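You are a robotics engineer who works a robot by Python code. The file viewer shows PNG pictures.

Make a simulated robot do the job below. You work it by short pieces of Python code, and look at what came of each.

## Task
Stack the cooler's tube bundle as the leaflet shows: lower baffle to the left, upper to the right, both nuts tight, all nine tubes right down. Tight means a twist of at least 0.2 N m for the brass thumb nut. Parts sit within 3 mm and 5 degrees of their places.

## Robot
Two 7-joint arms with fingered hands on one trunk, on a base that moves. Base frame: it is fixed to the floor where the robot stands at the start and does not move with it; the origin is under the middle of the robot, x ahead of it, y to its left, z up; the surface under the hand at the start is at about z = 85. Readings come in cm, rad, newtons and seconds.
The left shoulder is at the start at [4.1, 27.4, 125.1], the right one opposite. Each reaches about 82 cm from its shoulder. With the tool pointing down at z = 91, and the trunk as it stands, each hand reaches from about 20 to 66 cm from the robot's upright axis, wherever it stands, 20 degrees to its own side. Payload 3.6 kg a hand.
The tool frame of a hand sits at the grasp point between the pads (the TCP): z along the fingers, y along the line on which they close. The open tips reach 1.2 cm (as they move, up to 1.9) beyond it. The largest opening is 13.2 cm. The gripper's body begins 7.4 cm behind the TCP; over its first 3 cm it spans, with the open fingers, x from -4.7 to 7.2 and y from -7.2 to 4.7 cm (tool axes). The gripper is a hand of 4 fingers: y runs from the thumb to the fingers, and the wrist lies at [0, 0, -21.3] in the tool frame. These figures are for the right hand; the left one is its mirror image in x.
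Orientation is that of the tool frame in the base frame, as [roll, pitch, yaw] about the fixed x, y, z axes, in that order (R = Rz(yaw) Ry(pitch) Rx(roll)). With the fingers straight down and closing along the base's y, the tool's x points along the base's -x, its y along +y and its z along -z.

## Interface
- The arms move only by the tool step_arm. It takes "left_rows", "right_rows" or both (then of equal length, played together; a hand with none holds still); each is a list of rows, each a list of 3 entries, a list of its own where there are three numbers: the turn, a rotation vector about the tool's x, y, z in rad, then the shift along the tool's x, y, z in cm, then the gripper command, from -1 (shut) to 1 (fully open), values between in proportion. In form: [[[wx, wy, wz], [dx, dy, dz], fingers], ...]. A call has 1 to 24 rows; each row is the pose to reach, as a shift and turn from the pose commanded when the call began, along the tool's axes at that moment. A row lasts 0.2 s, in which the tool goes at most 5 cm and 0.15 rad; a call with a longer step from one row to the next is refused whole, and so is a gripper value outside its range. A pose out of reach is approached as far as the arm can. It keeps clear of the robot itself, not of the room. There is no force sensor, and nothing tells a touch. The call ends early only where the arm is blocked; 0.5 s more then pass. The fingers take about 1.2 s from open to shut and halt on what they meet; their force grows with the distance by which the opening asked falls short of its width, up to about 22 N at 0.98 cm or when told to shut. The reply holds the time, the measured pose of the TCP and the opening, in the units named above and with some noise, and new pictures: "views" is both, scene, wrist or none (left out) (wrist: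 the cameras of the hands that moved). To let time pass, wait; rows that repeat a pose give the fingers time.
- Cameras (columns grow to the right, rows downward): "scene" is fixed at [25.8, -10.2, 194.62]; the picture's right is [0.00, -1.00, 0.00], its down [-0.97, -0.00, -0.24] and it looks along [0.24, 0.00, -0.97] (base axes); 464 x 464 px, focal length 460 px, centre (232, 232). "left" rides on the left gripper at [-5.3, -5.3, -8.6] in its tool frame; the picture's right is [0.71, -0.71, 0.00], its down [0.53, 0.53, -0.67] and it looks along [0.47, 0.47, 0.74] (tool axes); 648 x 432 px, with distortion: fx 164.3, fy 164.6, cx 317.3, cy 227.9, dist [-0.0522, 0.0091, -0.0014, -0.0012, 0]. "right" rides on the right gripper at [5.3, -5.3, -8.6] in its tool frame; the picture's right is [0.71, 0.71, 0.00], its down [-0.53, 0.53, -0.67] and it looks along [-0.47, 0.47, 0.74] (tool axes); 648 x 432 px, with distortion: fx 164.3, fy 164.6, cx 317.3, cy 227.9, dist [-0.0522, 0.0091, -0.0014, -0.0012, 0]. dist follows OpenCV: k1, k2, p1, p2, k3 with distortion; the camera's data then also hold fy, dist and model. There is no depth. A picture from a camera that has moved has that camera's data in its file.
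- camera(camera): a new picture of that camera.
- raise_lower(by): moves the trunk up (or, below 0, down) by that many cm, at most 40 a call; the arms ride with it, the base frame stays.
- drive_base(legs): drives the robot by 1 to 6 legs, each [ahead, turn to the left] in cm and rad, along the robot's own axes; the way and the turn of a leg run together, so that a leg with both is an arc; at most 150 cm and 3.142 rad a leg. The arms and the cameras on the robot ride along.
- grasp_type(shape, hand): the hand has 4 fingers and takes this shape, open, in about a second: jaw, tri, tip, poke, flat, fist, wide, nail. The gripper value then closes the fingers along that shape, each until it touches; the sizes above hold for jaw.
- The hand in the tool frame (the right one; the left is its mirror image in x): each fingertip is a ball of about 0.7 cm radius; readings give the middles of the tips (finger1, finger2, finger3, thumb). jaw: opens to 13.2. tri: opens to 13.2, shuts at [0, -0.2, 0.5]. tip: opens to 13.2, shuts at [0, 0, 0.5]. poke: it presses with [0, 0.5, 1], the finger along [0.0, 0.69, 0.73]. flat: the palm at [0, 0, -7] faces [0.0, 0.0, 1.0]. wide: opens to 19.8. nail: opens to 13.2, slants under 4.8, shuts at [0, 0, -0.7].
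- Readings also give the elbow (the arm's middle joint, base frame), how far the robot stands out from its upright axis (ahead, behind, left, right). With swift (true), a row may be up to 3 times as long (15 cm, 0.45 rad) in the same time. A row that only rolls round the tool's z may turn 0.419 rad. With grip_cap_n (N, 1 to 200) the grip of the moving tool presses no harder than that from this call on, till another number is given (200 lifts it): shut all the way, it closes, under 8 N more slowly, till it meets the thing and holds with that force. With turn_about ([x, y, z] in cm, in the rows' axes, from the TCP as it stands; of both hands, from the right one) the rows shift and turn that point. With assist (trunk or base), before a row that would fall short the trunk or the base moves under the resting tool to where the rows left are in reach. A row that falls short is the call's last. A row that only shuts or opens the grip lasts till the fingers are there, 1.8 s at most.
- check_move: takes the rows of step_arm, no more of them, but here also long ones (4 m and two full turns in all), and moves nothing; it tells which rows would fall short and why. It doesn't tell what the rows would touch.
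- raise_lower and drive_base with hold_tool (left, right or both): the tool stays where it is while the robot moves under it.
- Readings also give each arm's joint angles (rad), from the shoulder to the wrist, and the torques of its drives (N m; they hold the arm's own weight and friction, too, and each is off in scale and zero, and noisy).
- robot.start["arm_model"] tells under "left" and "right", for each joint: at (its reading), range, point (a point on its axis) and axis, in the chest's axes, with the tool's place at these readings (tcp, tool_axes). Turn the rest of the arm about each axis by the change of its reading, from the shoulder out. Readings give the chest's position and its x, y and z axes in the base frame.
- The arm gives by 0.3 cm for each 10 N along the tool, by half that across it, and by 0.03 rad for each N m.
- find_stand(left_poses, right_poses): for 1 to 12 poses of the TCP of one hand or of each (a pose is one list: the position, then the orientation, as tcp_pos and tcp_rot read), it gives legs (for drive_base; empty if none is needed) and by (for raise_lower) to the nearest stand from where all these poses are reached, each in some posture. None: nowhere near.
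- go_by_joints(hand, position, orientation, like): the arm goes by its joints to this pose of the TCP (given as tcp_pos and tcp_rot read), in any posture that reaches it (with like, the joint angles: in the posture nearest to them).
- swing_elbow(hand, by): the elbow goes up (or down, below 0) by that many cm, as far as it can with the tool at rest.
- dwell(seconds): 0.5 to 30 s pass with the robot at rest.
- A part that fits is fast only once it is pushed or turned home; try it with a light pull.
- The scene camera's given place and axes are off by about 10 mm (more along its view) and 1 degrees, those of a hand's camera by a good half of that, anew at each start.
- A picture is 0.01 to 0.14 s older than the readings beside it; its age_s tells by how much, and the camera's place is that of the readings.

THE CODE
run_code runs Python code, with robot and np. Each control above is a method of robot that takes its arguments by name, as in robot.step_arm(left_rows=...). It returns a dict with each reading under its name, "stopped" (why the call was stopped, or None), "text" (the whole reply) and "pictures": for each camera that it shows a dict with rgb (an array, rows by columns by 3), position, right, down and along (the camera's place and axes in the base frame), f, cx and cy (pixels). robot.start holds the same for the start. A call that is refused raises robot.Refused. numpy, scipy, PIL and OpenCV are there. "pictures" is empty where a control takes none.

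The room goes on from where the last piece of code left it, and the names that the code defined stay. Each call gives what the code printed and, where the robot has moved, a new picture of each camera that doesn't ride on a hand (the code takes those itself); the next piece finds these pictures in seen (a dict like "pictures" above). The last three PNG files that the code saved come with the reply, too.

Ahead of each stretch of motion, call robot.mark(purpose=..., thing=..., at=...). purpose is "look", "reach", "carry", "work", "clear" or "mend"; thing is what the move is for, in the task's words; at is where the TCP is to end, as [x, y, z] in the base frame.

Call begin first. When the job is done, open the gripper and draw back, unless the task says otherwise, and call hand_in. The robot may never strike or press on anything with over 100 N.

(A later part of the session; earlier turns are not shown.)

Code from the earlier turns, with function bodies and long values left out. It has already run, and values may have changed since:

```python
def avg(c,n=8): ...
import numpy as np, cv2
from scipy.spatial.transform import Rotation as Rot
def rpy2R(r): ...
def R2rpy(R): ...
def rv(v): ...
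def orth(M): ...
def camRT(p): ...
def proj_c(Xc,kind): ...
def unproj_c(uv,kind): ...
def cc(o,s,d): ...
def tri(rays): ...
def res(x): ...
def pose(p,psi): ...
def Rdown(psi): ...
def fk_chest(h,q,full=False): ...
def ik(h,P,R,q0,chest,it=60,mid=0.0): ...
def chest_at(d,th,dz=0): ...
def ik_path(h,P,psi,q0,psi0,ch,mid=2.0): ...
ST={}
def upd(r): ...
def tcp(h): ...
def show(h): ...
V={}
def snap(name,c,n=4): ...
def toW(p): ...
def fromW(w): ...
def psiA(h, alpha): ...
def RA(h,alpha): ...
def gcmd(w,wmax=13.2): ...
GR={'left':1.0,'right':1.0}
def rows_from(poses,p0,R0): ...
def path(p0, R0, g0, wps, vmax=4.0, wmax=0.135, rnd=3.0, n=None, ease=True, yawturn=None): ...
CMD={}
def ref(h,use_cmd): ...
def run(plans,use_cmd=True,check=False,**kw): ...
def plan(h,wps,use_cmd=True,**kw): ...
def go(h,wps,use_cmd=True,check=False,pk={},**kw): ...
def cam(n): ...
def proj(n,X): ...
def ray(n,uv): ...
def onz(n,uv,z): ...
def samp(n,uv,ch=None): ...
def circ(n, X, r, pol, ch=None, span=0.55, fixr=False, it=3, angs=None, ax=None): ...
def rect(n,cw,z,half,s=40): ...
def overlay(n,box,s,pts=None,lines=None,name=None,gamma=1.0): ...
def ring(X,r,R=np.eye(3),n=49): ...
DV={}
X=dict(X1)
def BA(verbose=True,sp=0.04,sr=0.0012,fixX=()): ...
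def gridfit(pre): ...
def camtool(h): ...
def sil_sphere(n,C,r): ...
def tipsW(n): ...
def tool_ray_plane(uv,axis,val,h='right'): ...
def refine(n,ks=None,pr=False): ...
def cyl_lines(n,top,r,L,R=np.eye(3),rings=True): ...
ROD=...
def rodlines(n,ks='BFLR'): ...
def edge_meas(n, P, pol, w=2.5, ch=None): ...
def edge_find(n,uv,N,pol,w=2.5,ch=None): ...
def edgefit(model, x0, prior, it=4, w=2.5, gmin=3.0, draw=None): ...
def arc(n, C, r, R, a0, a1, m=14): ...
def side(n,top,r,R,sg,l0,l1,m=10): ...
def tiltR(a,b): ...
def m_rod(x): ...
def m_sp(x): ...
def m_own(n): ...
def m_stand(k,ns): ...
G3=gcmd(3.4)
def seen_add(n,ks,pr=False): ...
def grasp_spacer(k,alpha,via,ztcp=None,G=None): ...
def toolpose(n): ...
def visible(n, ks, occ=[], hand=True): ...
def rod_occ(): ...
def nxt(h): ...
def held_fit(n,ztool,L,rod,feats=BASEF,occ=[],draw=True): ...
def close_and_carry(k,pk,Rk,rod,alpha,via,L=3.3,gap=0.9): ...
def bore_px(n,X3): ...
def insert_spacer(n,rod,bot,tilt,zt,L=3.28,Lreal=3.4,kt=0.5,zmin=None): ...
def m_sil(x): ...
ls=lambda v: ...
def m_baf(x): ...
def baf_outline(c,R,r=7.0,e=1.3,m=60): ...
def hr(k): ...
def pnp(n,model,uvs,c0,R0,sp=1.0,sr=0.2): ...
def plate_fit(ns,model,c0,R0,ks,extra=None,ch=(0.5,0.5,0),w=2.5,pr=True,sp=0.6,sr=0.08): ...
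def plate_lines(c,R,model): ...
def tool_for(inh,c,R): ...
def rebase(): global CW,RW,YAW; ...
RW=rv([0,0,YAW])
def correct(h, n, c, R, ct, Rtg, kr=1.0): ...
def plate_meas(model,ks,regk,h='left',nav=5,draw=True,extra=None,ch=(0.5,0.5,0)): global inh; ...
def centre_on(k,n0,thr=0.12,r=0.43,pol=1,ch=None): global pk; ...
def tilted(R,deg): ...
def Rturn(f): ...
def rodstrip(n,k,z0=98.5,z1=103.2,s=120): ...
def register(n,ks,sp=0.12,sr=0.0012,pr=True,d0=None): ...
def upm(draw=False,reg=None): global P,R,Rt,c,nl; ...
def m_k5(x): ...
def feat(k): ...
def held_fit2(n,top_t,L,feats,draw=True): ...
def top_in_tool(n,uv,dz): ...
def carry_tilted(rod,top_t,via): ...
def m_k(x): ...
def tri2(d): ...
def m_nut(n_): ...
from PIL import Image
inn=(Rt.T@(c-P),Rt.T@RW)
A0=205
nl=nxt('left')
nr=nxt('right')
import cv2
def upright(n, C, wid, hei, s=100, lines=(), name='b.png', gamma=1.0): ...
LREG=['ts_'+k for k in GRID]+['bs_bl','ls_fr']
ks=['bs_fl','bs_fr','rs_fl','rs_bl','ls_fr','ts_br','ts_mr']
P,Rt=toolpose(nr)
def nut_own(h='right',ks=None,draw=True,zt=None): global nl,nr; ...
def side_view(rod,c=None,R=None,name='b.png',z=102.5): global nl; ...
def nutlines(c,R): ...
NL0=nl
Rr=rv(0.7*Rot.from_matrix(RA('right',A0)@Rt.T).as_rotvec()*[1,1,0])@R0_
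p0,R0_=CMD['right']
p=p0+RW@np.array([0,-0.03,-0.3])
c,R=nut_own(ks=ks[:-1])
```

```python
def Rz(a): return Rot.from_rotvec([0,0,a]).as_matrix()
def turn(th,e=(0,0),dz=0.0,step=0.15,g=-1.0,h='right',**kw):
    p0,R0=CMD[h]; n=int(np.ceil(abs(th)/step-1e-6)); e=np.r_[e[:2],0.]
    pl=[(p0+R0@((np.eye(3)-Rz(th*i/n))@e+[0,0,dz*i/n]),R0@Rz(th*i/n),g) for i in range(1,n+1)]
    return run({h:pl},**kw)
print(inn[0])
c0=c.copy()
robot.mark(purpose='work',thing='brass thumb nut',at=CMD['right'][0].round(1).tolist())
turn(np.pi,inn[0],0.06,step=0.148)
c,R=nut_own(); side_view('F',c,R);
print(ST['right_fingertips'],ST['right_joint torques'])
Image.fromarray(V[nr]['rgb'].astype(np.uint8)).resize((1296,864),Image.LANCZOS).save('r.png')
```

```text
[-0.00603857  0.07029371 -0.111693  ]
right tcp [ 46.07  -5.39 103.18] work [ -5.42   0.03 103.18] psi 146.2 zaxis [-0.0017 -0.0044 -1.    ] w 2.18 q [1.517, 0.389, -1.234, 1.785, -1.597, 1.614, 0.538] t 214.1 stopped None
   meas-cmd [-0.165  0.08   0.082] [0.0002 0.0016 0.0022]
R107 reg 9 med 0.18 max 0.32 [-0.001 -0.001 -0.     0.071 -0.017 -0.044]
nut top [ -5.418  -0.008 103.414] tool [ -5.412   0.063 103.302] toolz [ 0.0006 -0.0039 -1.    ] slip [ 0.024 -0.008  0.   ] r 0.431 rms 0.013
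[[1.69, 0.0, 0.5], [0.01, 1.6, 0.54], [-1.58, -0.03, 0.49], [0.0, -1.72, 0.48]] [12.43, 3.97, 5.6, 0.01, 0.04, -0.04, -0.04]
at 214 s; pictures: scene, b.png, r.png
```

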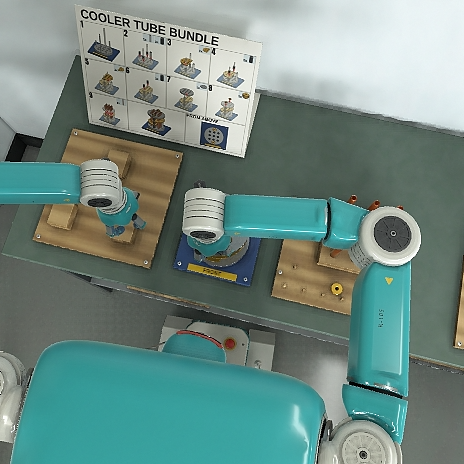

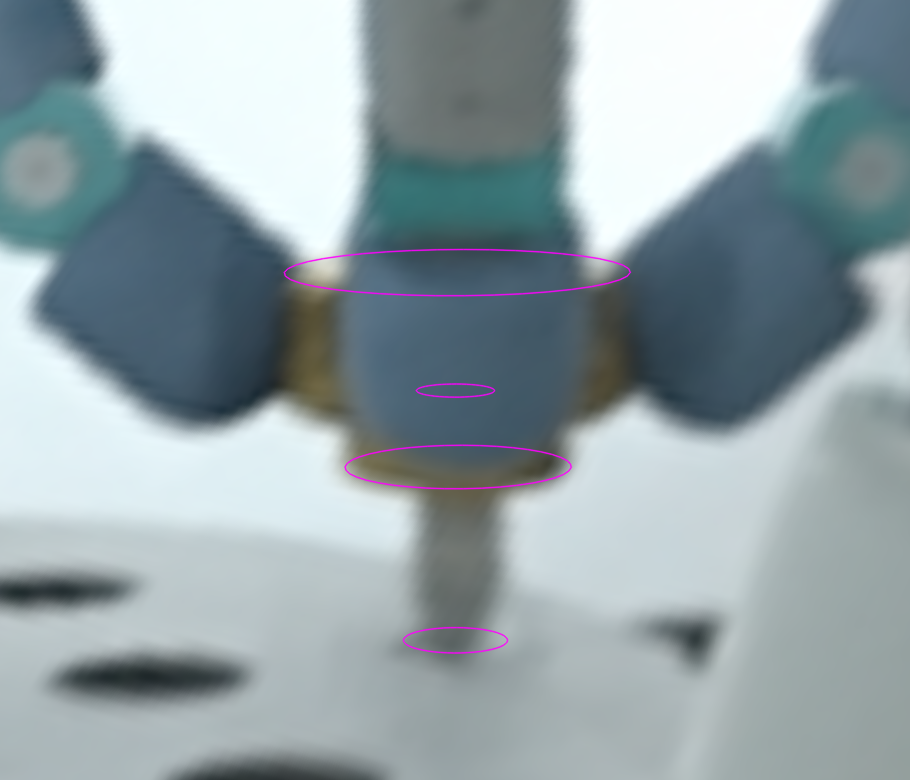

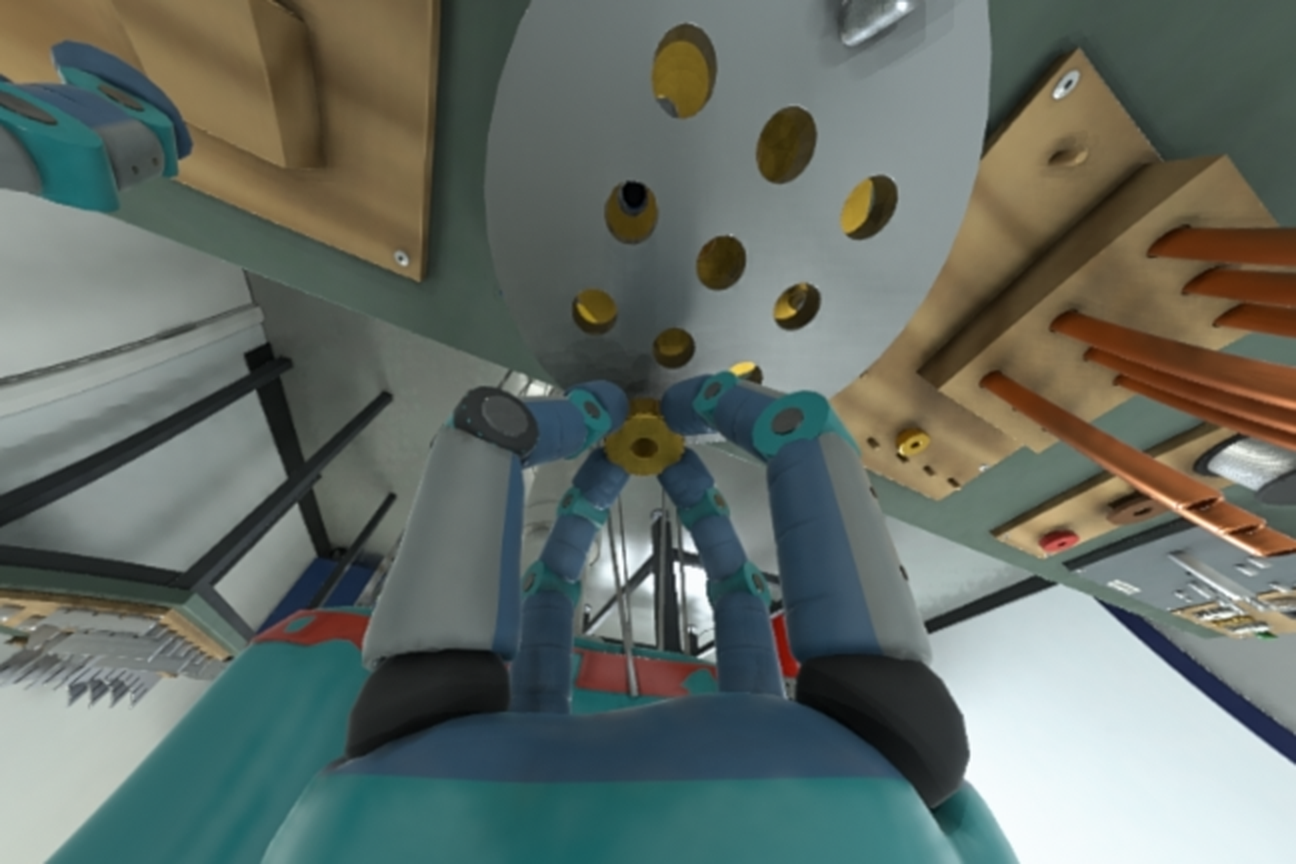

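```python
def nut_z(rod):
    # height of the nut's top from the own camera: bore centre, taken to lie on the rod's axis
    global nr
    nr=nxt('right'); snap(nr,'right',4)
    kk=visible(nr,[k for k in X if k.startswith(('bs_','rs_','ls_','ts_'))]); register(nr,kk)
    P,Rt=toolpose(nr); A=fromW(np.r_[ROD[rod][:2],P[2]+0.1]); R_,t=cam(nr)
    for it in range(2):
        c,r_,rms,con=circ(nr,A,**feat('n1')); d=c-t; k=((A-t)[:2]@d[:2])/(d[:2]@d[:2]); Q=t+k*d; A=np.r_[A[:2],Q[2]]
    print('nut top z %.3f'%A[2],'side miss',(RW.T@(Q-A)).round(3)[:2],'tool',toW(P).round(3),'cmd',toW(CMD['right'][0]).round(3),'r %.3f rms %.3f'%(r_,rms))
    return A,P,Rt
turn(np.radians(128),inn[0],0.15,step=0.149)
A,P,Rt=nut_z('F'); side_view('F',A,RW);
print(ST['right_fingertips'],ST['right_joint torques'],ST["right joints allow a turn about the tool's z of"])
```

```text
right tcp [ 46.09  -5.54 103.17] work [ -5.36  -0.11 103.17] psi 18.0 zaxis [ 0.0052  0.     -1.    ] w 2.19 q [1.487, 0.384, -1.206, 1.794, -1.627, 1.641, 2.775] t 217.6 stopped None
   meas-cmd [-0.112  0.066  0.222] [ 0.0062 -0.0041 -0.0008]
R109 reg 3 med 0.02 max 0.07 [-0.     0.     0.    -0.108 -0.241 -0.026]
nut top z 103.235 side miss [-0.015  0.003] tool [ -5.37   -0.066 103.118] cmd [ -5.253  -0.179 102.948] r 0.439 rms 0.022
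[[1.69, 0.0, 0.5], [0.01, 1.6, 0.54], [-1.58, -0.03, 0.49], [0.0, -1.72, 0.48]] [12.77, 3.79, 5.54, -0.02, 0.08, -0.01, 0.0] [0.175, -5.76]
at 218 s; pictures: scene, b.png
```

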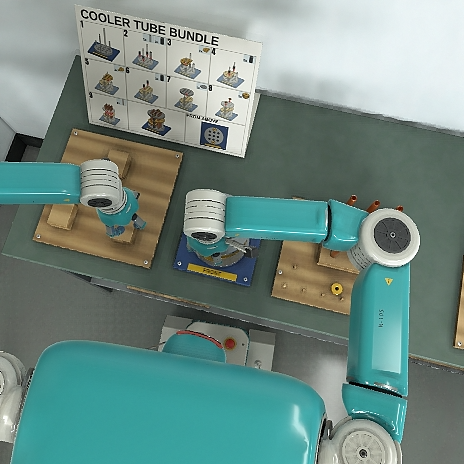

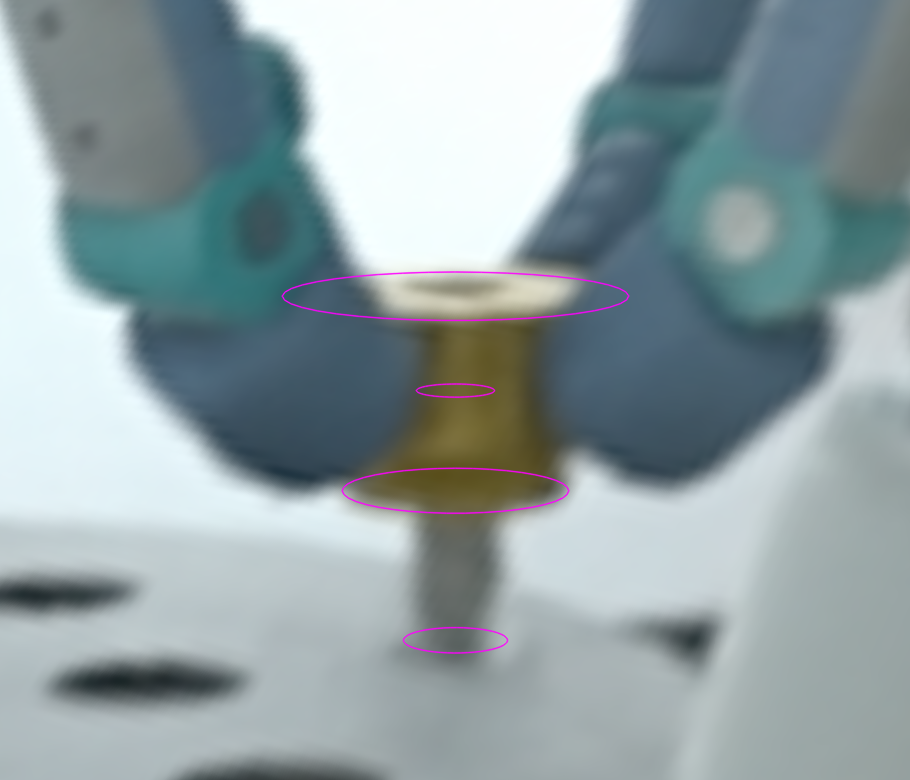

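```python
def roll(th,dz=0.0,g=-1.0,step=0.41,pre=(),post=(),h='right',sh=None,**kw):
    # pure roll round the tool's z; pre/post are grip values held before/after it
    p0,R0=CMD[h]; n=int(np.ceil(abs(th)/step-1e-6)); s=np.zeros(3) if sh is None else R0.T@sh
    rows=[[[0,0,0],[0,0,0],float(x)] for x in pre]
    rows+=[[[0,0,float(th*i/n)],(s*i/n+[0,0,dz*i/n]).tolist(),float(g)] for i in range(1,n+1)]
    rows+=[[rows[-1][0],rows[-1][1],float(x)] for x in post]
    r=robot.step_arm(**{h+'_rows':rows},**kw); upd(r)
    CMD[h]=(p0+R0@(s+[0,0,dz]),R0@Rz(th)); GR[h]=rows[-1][2]; show(h); return r
STK=np.radians(322)
sh=fromW(np.array([-5.265,-0.125,A[2]-0.07-0.1]))-CMD['right'][0]; print(sh)
try:
    roll(-STK,0,G3,pre=[G3],sh=sh)
except robot.Refused as e:
    print('refused',e)
print(ST['right_fingertips'],ST['right_joint torques'],ST["right joints allow a turn about the tool's z of"])
A,P,Rt=nut_z('F'); side_view('F',A,RW);
```

```text
[0.00098515 0.05522203 0.11634759]
right tcp [ 46.11  -5.54 103.15] work [ -5.35  -0.11 103.15] psi -19.6 zaxis [-0.0003 -0.0069 -1.    ] w 3.35 q [1.545, 0.4, -1.269, 1.787, -1.576, 1.58, -2.854] t 221.9 stopped None
[[2.44, -0.02, 0.41], [0.0, 2.36, 0.63], [-2.31, -0.04, 0.52], [0.0, -2.37, 0.46]] [12.66, 3.03, 5.36, -0.27, 0.03, 0.07, 0.07] [5.934, 0.0]
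R111 reg 3 med 0.09 max 0.14 [-0.     0.     0.    -0.003  0.018  0.03 ]
nut top z 102.601 side miss [ 0.002 -0.002] tool [ -5.353  -0.074 103.095] cmd [ -5.265  -0.125 103.065] r 0.431 rms 0.008
at 222 s; pictures: scene, b.png
```

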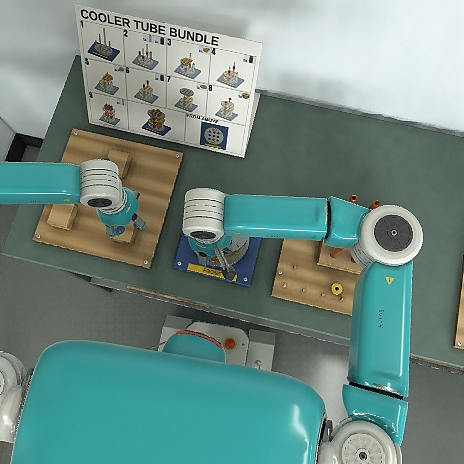

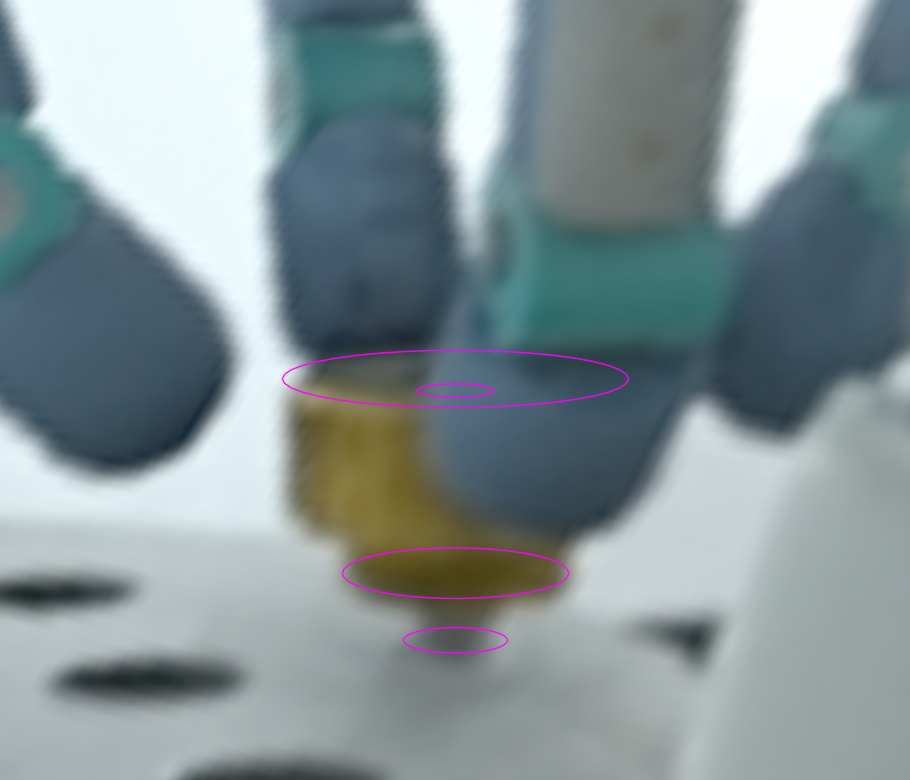

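```python
p0,R0_=CMD['right']
p=p0+RW@np.array([-0.04,0.05,A[2]-0.07-P[2]])
run({'right':[(p,R0_,G3),(p,R0_,-1.0),(p,R0_,-1.0)]})
print(ST['right_fingertips'],ST['right_joint torques'])
A,P,Rt=nut_z('F')
roll(np.radians(160),0.12,step=0.3)
print(ST['right_fingertips'],ST['right_joint torques'])
A,P,Rt=nut_z('F'); side_view('F',A,RW);
```

```text
right tcp [ 46.08  -5.49 102.59] work [ -5.39  -0.07 102.59] psi -19.9 zaxis [-0.0007 -0.0078 -1.    ] w 2.09 q [1.538, 0.394, -1.276, 1.785, -1.587, 1.573, -2.848] t 223.4 stopped None
   meas-cmd [-0.082  0.009  0.089] [-0.0029 -0.0002  0.0002]
[[1.77, 0.03, 0.46], [-0.08, 1.73, 0.48], [-1.69, 0.02, 0.49], [-0.01, -1.62, 0.48]] [13.11, 3.42, 5.84, -0.08, 0.04, -0.06, 0.06]
R113 reg 5 med 0.16 max 0.58 [ 0.    -0.    -0.    -0.14  -0.052 -0.006]
nut top z 102.627 side miss [-0.007  0.009] tool [ -5.402  -0.015 102.608] cmd [ -5.305  -0.075 102.501] r 0.440 rms 0.010
right tcp [ 46.1   -5.47 102.45] work [ -5.37  -0.04 102.45] psi -179.6 zaxis [-0.002  -0.0016 -1.    ] w 2.1 q [1.504, 0.389, -1.248, 1.787, -1.611, 1.599, -0.063] t 225.9 stopped None
[[1.77, 0.03, 0.46], [-0.08, 1.73, 0.48], [-1.69, 0.02, 0.49], [-0.01, -1.62, 0.48]] [12.91, 2.4, 5.99, -0.18, 0.0, -0.25, 0.09]
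R114 reg 6 med 0.16 max 1.19 [-0.    -0.    -0.001 -0.065 -0.134  0.08 ]
nut top z 102.635 side miss [-0.015  0.008] tool [ -5.456   0.006 102.531] cmd [ -5.305  -0.076 102.381] r 0.450 rms 0.005
at 226 s; pictures: scene, b.png
```

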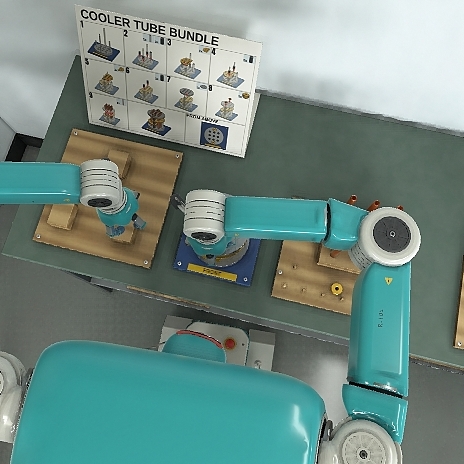

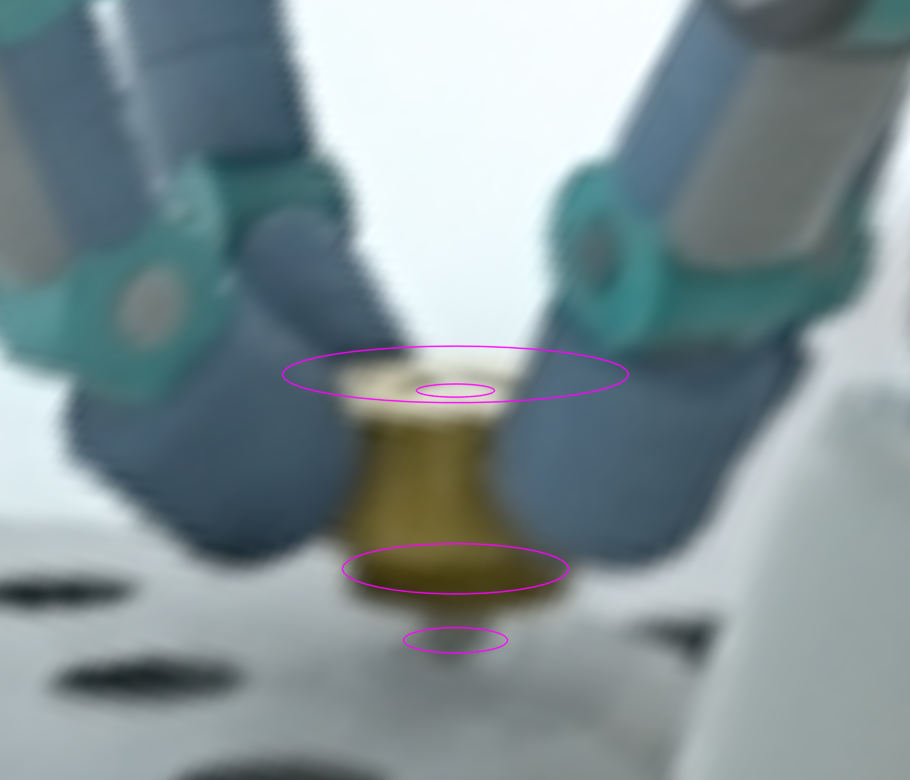

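```python
def gap(n,rod,reg=True):
    # height of the collar's lower near edge, from the left camera
    if reg: register(n,LREG,pr=False,d0=DV.get(n))
    R,t=cam(n); C=fromW(np.r_[ROD[rod][:2],0.]); d=t-C; d[2]=0; d/=np.linalg.norm(d); a0=np.arctan2(d[1],d[0])
    zs=np.arange(100.2,102.6,0.01); out=[]
    img=np.asarray(V[n]['rgb'],np.float32); y=(img[...,0]+img[...,1])/2-img[...,2]; lum=img.mean(2)
    pr=[]
    for a in np.radians([-35,-25,-15,0,15,25,35]):
        G=C+np.c_[np.full_like(zs,0.87*np.cos(a0+a)),np.full_like(zs,0.87*np.sin(a0+a)),zs]
        uv=proj(n,G).astype(np.float32); pr.append(cv2.remap(y,uv[None,:,0],uv[None,:,1],cv2.INTER_CUBIC)[0])
    pr=np.mean(pr,0); lo=pr[:8].mean(); i=np.argmax(pr>lo+20); hi=pr[i:i+35].max(); j=np.argmax(pr>(lo+hi)/2)
    return zs[j],lo,hi
print([ (k,np.round(gap(k,'F'),3)) for k in V if k.startswith('L') and int(k[1:])>=102])
roll(np.radians(162),0.04,step=0.3)
print(ST['right_fingertips'],ST['right_joint torques'])
A,P,Rt=nut_z('F'); side_view('F',A,RW); print(gap(nl,'F'))
```

```text
Traceback (most recent call last):
  File "code109", line 13, in <module>
    print([ (k,np.round(gap(k,'F'),3)) for k in V if k.startswith('L') and int(k[1:])>=102])
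                                                                           ~~~^^^^^^^
ValueError: invalid literal for int() with base 10: '3b'
at 226 s; pictures: none, as the robot has not moved
```

```python
print([ (k,np.round(gap(k,'F'),3)) for k in V if k.startswith('L') and k[1:].isdigit() and int(k[1:])>=102])
roll(np.radians(162),0.04,step=0.3)
print(ST['right_fingertips'],ST['right_joint torques'])
A,P,Rt=nut_z('F'); side_view('F',A,RW); print(gap(nl,'F'))
```

```text
[('L102', array([100.45 ,  -8.835,  -8.425])), ('L104', array([100.5  ,  -9.156,  -8.651])), ('L106', array([100.35 ,  -8.886,  -8.183])), ('L108', array([101.84 ,  -8.526,  17.217])), ('L110', array([101.77 ,  -8.898,  39.257])), ('L112', array([101.08 ,  -5.182,  38.008])), ('L115', array([101.05 ,  -5.382,  34.656]))]
right tcp [ 46.07  -5.5  102.42] work [ -5.39  -0.08 102.42] psi 18.1 zaxis [ 0.0021  0.0001 -1.    ] w 2.11 q [1.428, 0.361, -1.18, 1.791, -1.681, 1.676, 2.765] t 228.4 stopped None
[[1.77, 0.03, 0.46], [-0.08, 1.73, 0.48], [-1.69, 0.02, 0.49], [-0.01, -1.62, 0.48]] [11.94, 2.55, 5.47, 0.71, 0.51, 0.17, 0.04]
R116 reg 4 med 0.13 max 0.40 [-0.001 -0.     0.001  0.036 -0.074 -0.067]
nut top z 102.548 side miss [ 0.042 -0.008] tool [ -5.338  -0.01  102.459] cmd [ -5.305  -0.076 102.341] r 0.438 rms 0.023
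(np.float64(100.9700000000004), np.float32(-4.999704), np.float32(29.57658))
at 228 s; pictures: scene, b.png
```

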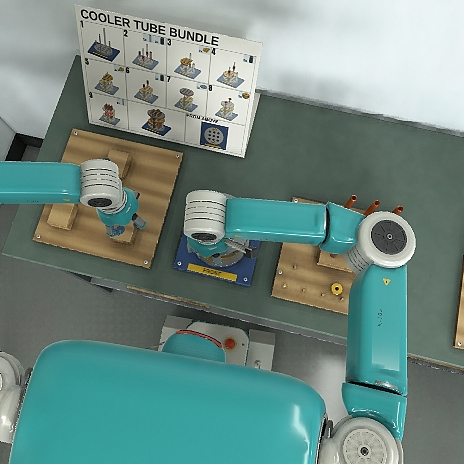

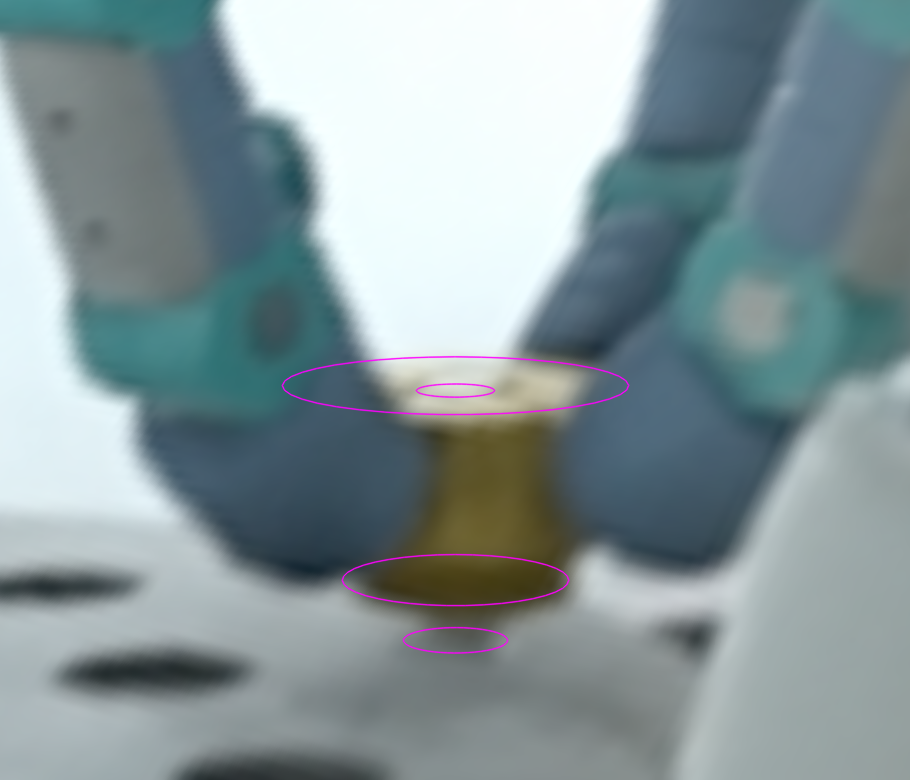

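```python
def stroke(rod,th=STK,back=STK,dz=0.11,cap=None):
    kw={} if cap is None else dict(grip_cap_n=cap)
    roll(-back,0,G3,pre=[G3],post=[G3],**kw)
    roll(th,dz*th/STK,-1.0,pre=[-1.0,-1.0])
    print(ST['right_fingertips'],ST['right_joint torques'])
    A,P,Rt=nut_z(rod); side_view(rod,A,RW); g=gap(nl,rod); print('gap',np.round(g,2)); return g[0]
for i in range(2):
    g=stroke('F')
    if g<100.72: break
```

```text
right tcp [ 46.04  -5.48 102.46] work [ -5.43  -0.07 102.46] psi -19.7 zaxis [-0.0024 -0.0008 -1.    ] w 3.26 q [1.524, 0.396, -1.281, 1.787, -1.599, 1.562, -2.854] t 232.7 stopped None
right tcp [ 46.12  -5.56 102.35] work [ -5.33  -0.12 102.35] psi 18.3 zaxis [ 0.0014 -0.0012 -1.    ] w 1.93 q [1.452, 0.368, -1.192, 1.789, -1.658, 1.662, 2.766] t 237.0 stopped None
[[1.71, 0.04, 0.56], [0.03, 1.76, 0.55], [-1.68, -0.02, 0.49], [-0.03, -1.68, 0.58]] [12.5, 2.73, 5.79, 0.05, -0.02, 0.05, 0.06]
R118 reg 3 med 0.21 max 0.27 [-0.     0.     0.002 -0.031 -0.11   0.05 ]
nut top z 102.529 side miss [ 0.032 -0.006] tool [ -5.349  -0.034 102.358] cmd [ -5.305  -0.076 102.231] r 0.447 rms 0.072
gap [100.85  -4.2   28.57]
right tcp [ 46.12  -5.53 102.34] work [ -5.34  -0.1  102.34] psi -19.6 zaxis [ 0.0014 -0.0022 -1.    ] w 3.19 q [1.539, 0.4, -1.286, 1.791, -1.587, 1.557, -2.85] t 241.3 stopped None
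right tcp [ 46.09  -5.46 102.2 ] work [ -5.38  -0.03 102.2 ] psi 18.1 zaxis [-0.0001 -0.0028 -1.    ] w 1.86 q [1.428, 0.36, -1.189, 1.784, -1.681, 1.67, 2.763] t 245.9 stopped None
[[1.65, -0.07, 0.49], [0.02, 1.67, 0.63], [-1.69, 0.01, 0.54], [-0.06, -1.56, 0.6]] [13.67, 1.61, 6.49, 0.62, 0.18, -0.52, 0.05]
R120 reg 3 med 0.22 max 0.27 [-0.     0.     0.002  0.005 -0.13  -0.016]
nut top z 102.349 side miss [-0.099  0.018] tool [ -5.343  -0.014 102.188] cmd [ -5.305  -0.077 102.121] r 0.351 rms 0.100
gap [100.73  -2.95  23.9 ]
at 246 s; pictures: scene, b.png
```

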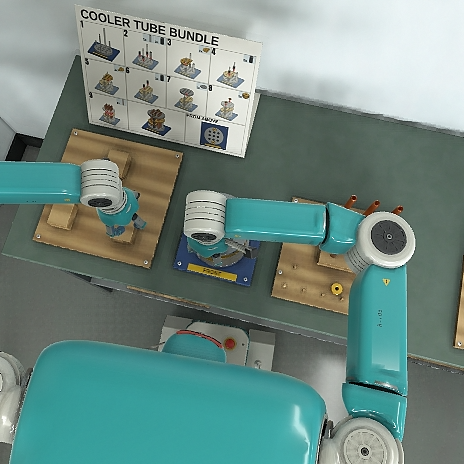

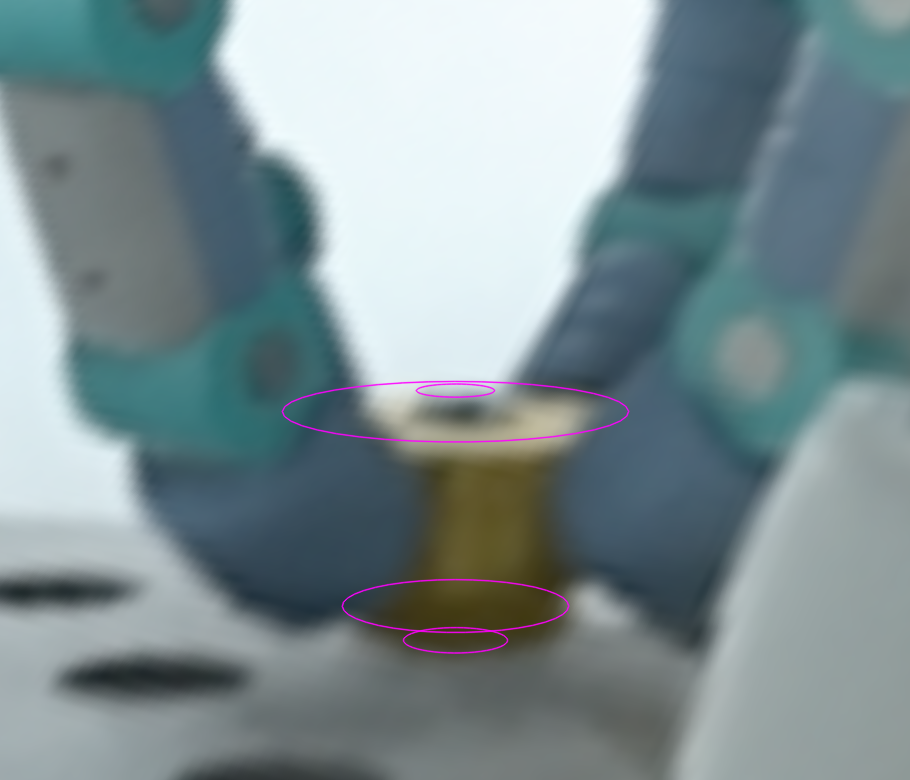

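```python
g=stroke('F',cap=22)
print(np.round(Rot.from_matrix(CMD['right'][1].T@tcp('right')[1]).as_rotvec(),4))
```

```text
right tcp [ 46.07  -5.57 102.22] work [ -5.38  -0.15 102.22] psi -19.5 zaxis [ 0.002  -0.0034 -1.    ] w 3.42 q [1.534, 0.398, -1.288, 1.789, -1.592, 1.555, -2.855] t 250.4 stopped None
right tcp [ 46.23  -5.4  102.09] work [ -5.26   0.06 102.09] psi 18.1 zaxis [ 0.0008 -0.0088 -1.    ] w 2.04 q [1.429, 0.358, -1.192, 1.785, -1.682, 1.669, 2.765] t 254.5 stopped None
[[1.64, 0.05, 0.33], [0.06, 1.61, 0.56], [-1.53, 0.02, 0.5], [-0.03, -1.58, 0.5]] [11.99, 2.33, 6.06, 1.57, 0.52, 0.08, 0.07]
R122 reg 3 med 0.14 max 0.18 [ 0.    -0.     0.001  0.106  0.003  0.038]
nut top z 102.290 side miss [-0.085  0.015] tool [ -5.319  -0.013 102.128] cmd [ -5.305  -0.077 102.011] r 0.368 rms 0.074
gap [100.63  -2.85  27.72]
[ 0.0039  0.0003 -0.0012]
at 254 s; pictures: scene, b.png
```

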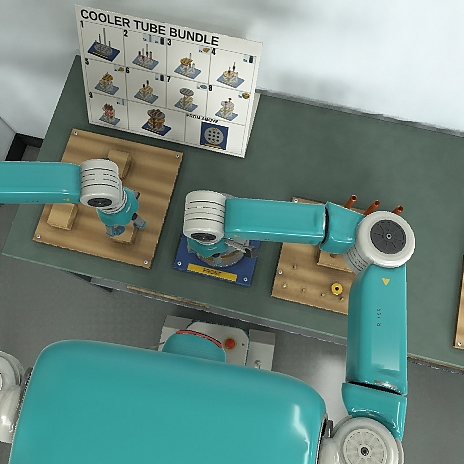

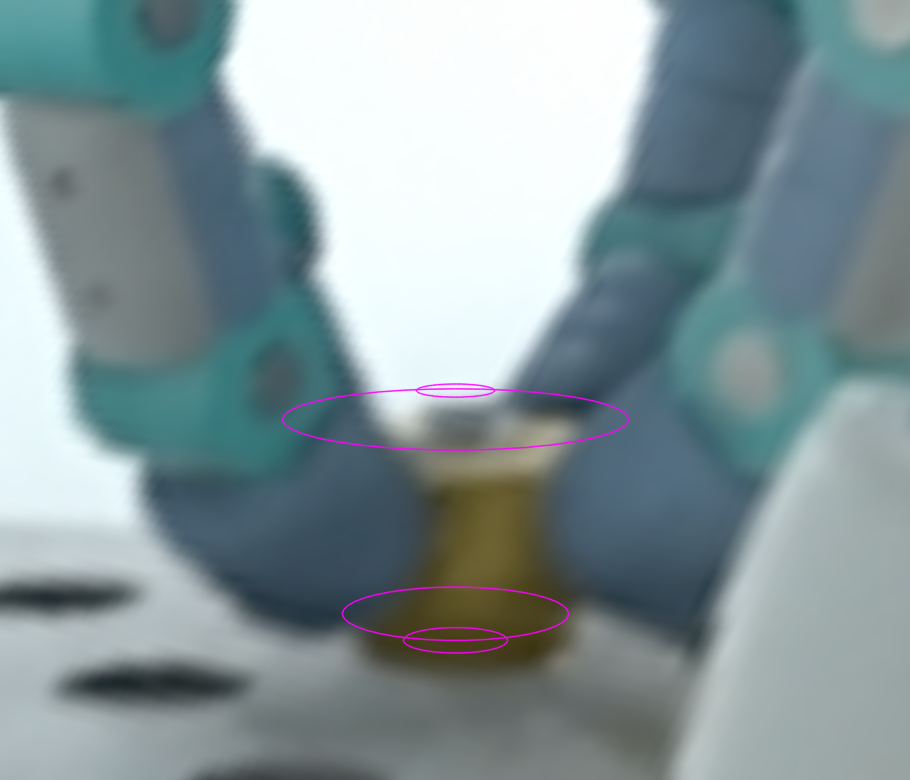

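```python
def tighten(total,piece=0.6,stop=0.45,dzt=0.05):
    done=0; log=[]
    while done<total-1e-6:
        th=min(piece,total-done); roll(th,dzt*th/total,-1.0,step=0.3); done+=th
        tq=ST['right_joint torques'][6]; e=Rot.from_matrix(CMD['right'][1].T@tcp('right')[1]).as_rotvec()[2]
        log.append((round(np.degrees(done)),tq,round(e,4))); print('   ',log[-1],ST['right_fingertips'])
        if abs(tq)>0.16: break
    return done,log
roll(-STK,0.06,G3,pre=[G3],post=[G3])
p0,R0_=CMD['right']; run({'right':[(p0,R0_,-1.0)]*2}); print(ST['right_joint torques'])
done,log=tighten(STK)
side_view('F'); print(gap(nl,'F'))
```

```text
right tcp [ 46.    -5.42 102.08] work [ -5.48  -0.02 102.08] psi -19.8 zaxis [ 0.0034  0.0005 -1.    ] w 3.44 q [1.524, 0.396, -1.288, 1.792, -1.602, 1.553, -2.847] t 258.9 stopped None
right tcp [ 46.08  -5.5  102.  ] work [ -5.38  -0.08 102.  ] psi -19.8 zaxis [ 0.0015  0.0012 -1.    ] w 2.32 q [1.522, 0.396, -1.288, 1.794, -1.604, 1.553, -2.847] t 260.7 stopped None
   meas-cmd [-0.08   0.002  0.049] [ 0.0064 -0.0002  0.0023]
[13.34, 4.35, 6.56, 0.16, 0.06, 0.16, 0.09]
right tcp [ 46.12  -5.46 102.  ] work [ -5.36  -0.03 102.  ] psi -54.1 zaxis [ 0.0005  0.0003 -1.    ] w 2.32 q [1.52, 0.393, -1.286, 1.787, -1.604, 1.559, -2.251] t 261.5 stopped None
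    (34, 0.12, np.float64(-0.0043)) [[1.52, -0.01, 0.35], [-0.02, 1.59, 0.53], [-1.69, -0.05, 0.45], [0.01, -1.64, 0.41]]
right tcp [ 46.06  -5.33 101.92] work [ -5.44   0.08 101.92] psi -88.6 zaxis [ 0.0016  0.     -1.    ] w 2.32 q [1.517, 0.393, -1.283, 1.791, -1.611, 1.562, -1.648] t 262.3 stopped None
    (69, 0.1, np.float64(-0.0012)) [[1.52, -0.01, 0.35], [-0.02, 1.59, 0.53], [-1.69, -0.05, 0.45], [0.01, -1.64, 0.41]]
right tcp [ 46.1   -5.35 101.92] work [ -5.4    0.07 101.92] psi -122.8 zaxis [-0.0006 -0.002  -1.    ] w 2.32 q [1.513, 0.391, -1.278, 1.787, -1.611, 1.569, -1.051] t 263.1 stopped None
    (103, 0.08, np.float64(-0.0053)) [[1.52, -0.01, 0.35], [-0.02, 1.59, 0.53], [-1.69, -0.05, 0.45], [0.01, -1.64, 0.41]]
right tcp [ 46.22  -5.53 102.09] work [ -5.24  -0.07 102.09] psi -157.3 zaxis [-0.0039 -0.001  -1.    ] w 2.32 q [1.508, 0.389, -1.272, 1.785, -1.613, 1.576, -0.452] t 263.9 stopped None
    (138, 0.1, np.float64(-0.0033)) [[1.52, -0.01, 0.35], [-0.02, 1.59, 0.53], [-1.69, -0.05, 0.45], [0.01, -1.64, 0.41]]
right tcp [ 46.21  -5.56 102.08] work [ -5.24  -0.1  102.08] psi 168.3 zaxis [ 0.003  -0.0053 -1.    ] w 2.32 q [1.497, 0.384, -1.253, 1.787, -1.625, 1.599, 0.15] t 264.7 stopped None
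    (172, 0.1, np.float64(-0.0022)) [[1.52, -0.01, 0.35], [-0.02, 1.59, 0.53], [-1.69, -0.05, 0.45], [0.01, -1.64, 0.41]]
right tcp [ 46.07  -5.51 101.94] work [ -5.39  -0.09 101.94] psi 133.8 zaxis [ 0.006 -0.004 -1.   ] w 2.33 q [1.489, 0.384, -1.246, 1.792, -1.634, 1.606, 0.757] t 265.6 stopped None
    (206, 0.19, np.float64(0.0008)) [[1.55, -0.01, 0.37], [-0.02, 1.59, 0.53], [-1.69, -0.05, 0.45], [0.01, -1.64, 0.41]]
(np.float64(100.47000000000014), np.float32(-2.4725208), np.float32(6.7672358))
at 266 s; pictures: scene, b.png
```

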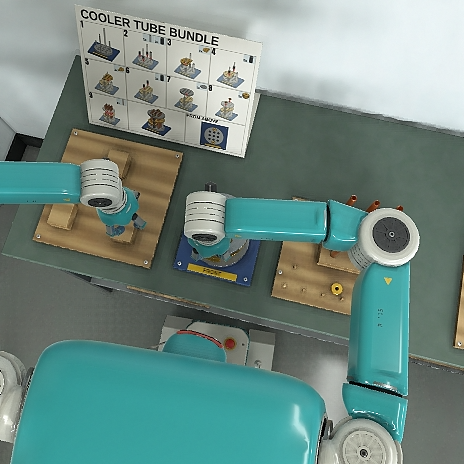

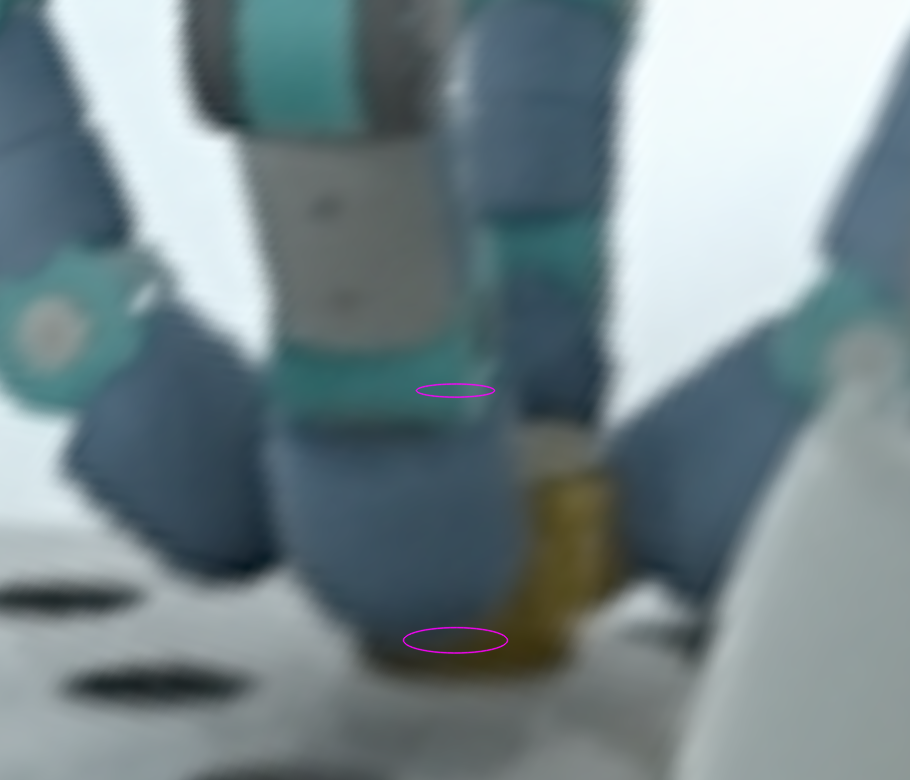

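```python
def finish(maxth,piece=0.2,stop=0.52):
    done=0; log=[]
    while done<maxth-1e-6:
        roll(piece,0,-1.0,step=0.21); done+=piece
        tq=ST['right_joint torques'][6]; e=Rot.from_matrix(CMD['right'][1].T@tcp('right')[1]).as_rotvec()[2]
        log.append(tq); print('   ',round(np.degrees(done)),tq,round(e,4),ST['right_fingertips'])
        if tq>stop or (len(log)>=3 and tq>0.25 and tq<log[-3]+0.04): break
    return log
k0=V[nr]
log=finish(1.6)
nr=nxt('right'); snap(nr,'right',4)
overlay(nr,(270,160,375,260),10,name='a.png')
```

```text
right tcp [ 46.07  -5.51 101.93] work [ -5.39  -0.09 101.93] psi 123.0 zaxis [-0.0017 -0.0059 -1.    ] w 2.33 q [1.487, 0.38, -1.244, 1.785, -1.632, 1.611, 0.939] t 266.2 stopped None
    11 0.2 -0.0112 [[1.55, -0.01, 0.37], [-0.02, 1.59, 0.53], [-1.69, -0.05, 0.45], [0.01, -1.64, 0.41]]
right tcp [ 46.06  -5.51 101.93] work [ -5.4   -0.09 101.93] psi 111.2 zaxis [ 0.0042 -0.0037 -1.    ] w 2.33 q [1.484, 0.38, -1.241, 1.791, -1.637, 1.611, 1.147] t 266.9 stopped None
    23 0.29 -0.0052 [[1.55, -0.01, 0.37], [-0.02, 1.59, 0.53], [-1.69, -0.05, 0.45], [0.01, -1.64, 0.41]]
right tcp [ 46.05  -5.51 101.93] work [ -5.41  -0.09 101.93] psi 100.0 zaxis [-0.0013 -0.0073 -1.    ] w 2.38 q [1.482, 0.379, -1.239, 1.785, -1.635, 1.618, 1.34] t 267.5 stopped None
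    34 0.34 -0.0092 [[1.55, -0.01, 0.37], [-0.02, 1.59, 0.53], [-1.69, -0.05, 0.45], [0.01, -1.64, 0.41]]
right tcp [ 46.15  -5.6  101.9 ] work [ -5.29  -0.16 101.9 ] psi 88.5 zaxis [-0.0007 -0.004  -1.    ] w 2.38 q [1.478, 0.38, -1.234, 1.789, -1.637, 1.62, 1.541] t 268.2 stopped None
    46 0.31 -0.0093 [[1.55, -0.01, 0.37], [-0.02, 1.59, 0.53], [-1.69, -0.05, 0.45], [0.06, -1.74, 0.43]]
at 268 s; pictures: scene, a.png
```

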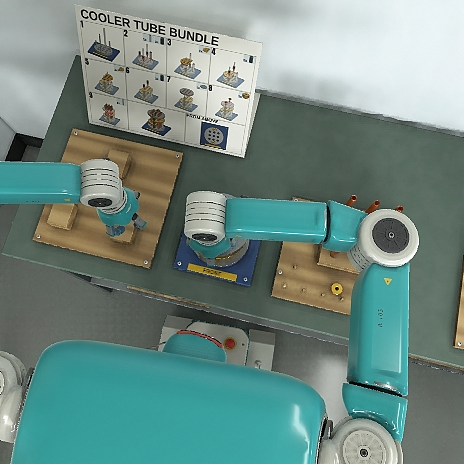

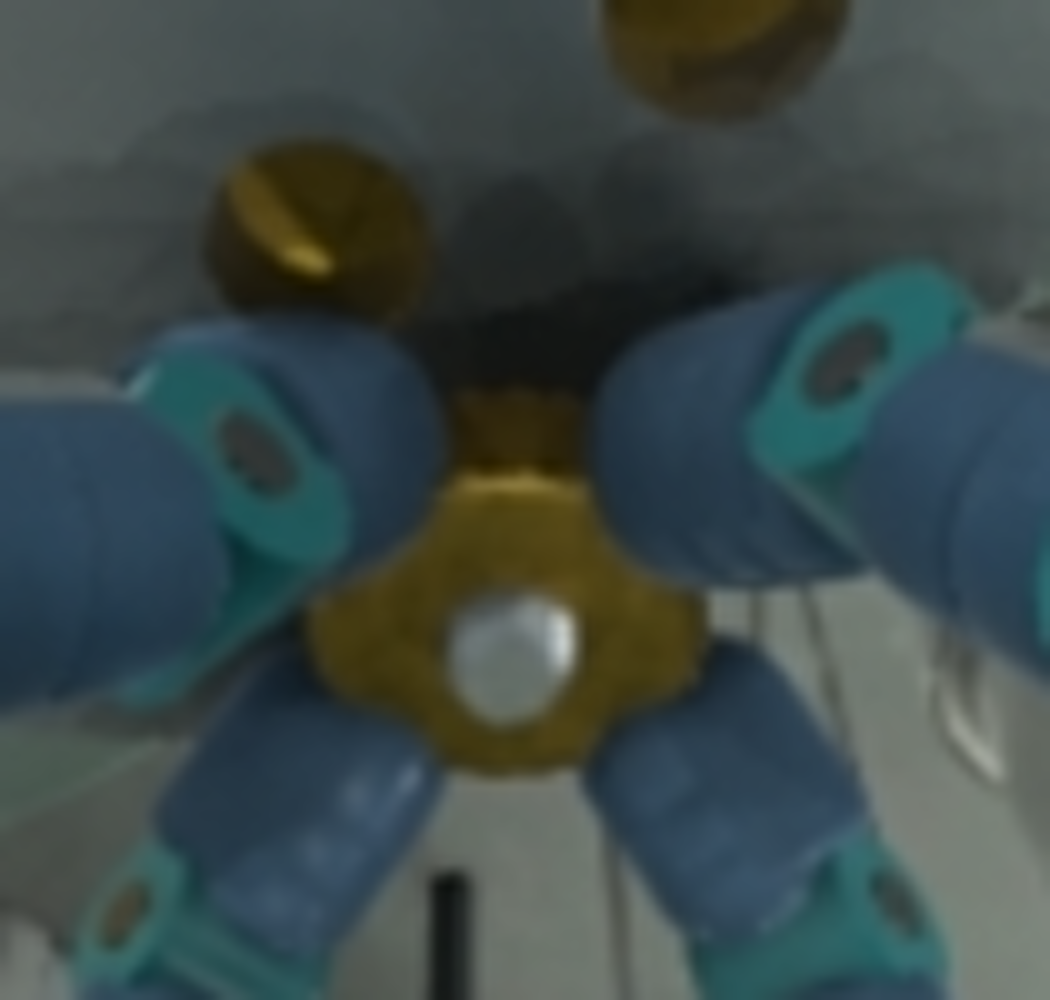

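```python
for i in range(3):
    roll(0.35,0,-1.0,step=0.2)
    tq=ST['right_joint torques'][6]; e=Rot.from_matrix(CMD['right'][1].T@tcp('right')[1]).as_rotvec()[2]
    print('   ',tq,round(e,4),ST['right_fingertips'],ST['right_joint torques'])
    if tq>0.5: break
nr=nxt('right'); snap(nr,'right',4)
overlay(nr,(270,160,375,260),10,name='a.png')
```

```text
right tcp [ 45.96  -5.48 101.93] work [ -5.51  -0.09 101.93] psi 68.4 zaxis [-0.0004 -0.0052 -1.    ] w 2.46 q [1.475, 0.375, -1.229, 1.787, -1.641, 1.627, 1.892] t 269.0 stopped None
    0.38 -0.0093 [[1.55, -0.01, 0.37], [-0.04, 1.46, 0.53], [-1.65, 0.05, 0.46], [0.06, -1.74, 0.43]] [13.79, 2.98, 7.4, 0.14, -0.3, -0.65, 0.38]
right tcp [ 45.97  -5.45 101.94] work [ -5.5   -0.05 101.94] psi 48.7 zaxis [-0.0006 -0.0061 -1.    ] w 2.46 q [1.443, 0.361, -1.208, 1.782, -1.667, 1.653, 2.231] t 269.8 stopped None
    0.55 -0.0143 [[1.55, -0.01, 0.37], [-0.04, 1.46, 0.53], [-1.65, 0.05, 0.46], [0.06, -1.74, 0.43]] [13.5, 2.37, 7.34, 0.09, -0.42, -0.78, 0.55]
at 270 s; pictures: scene, a.png
```

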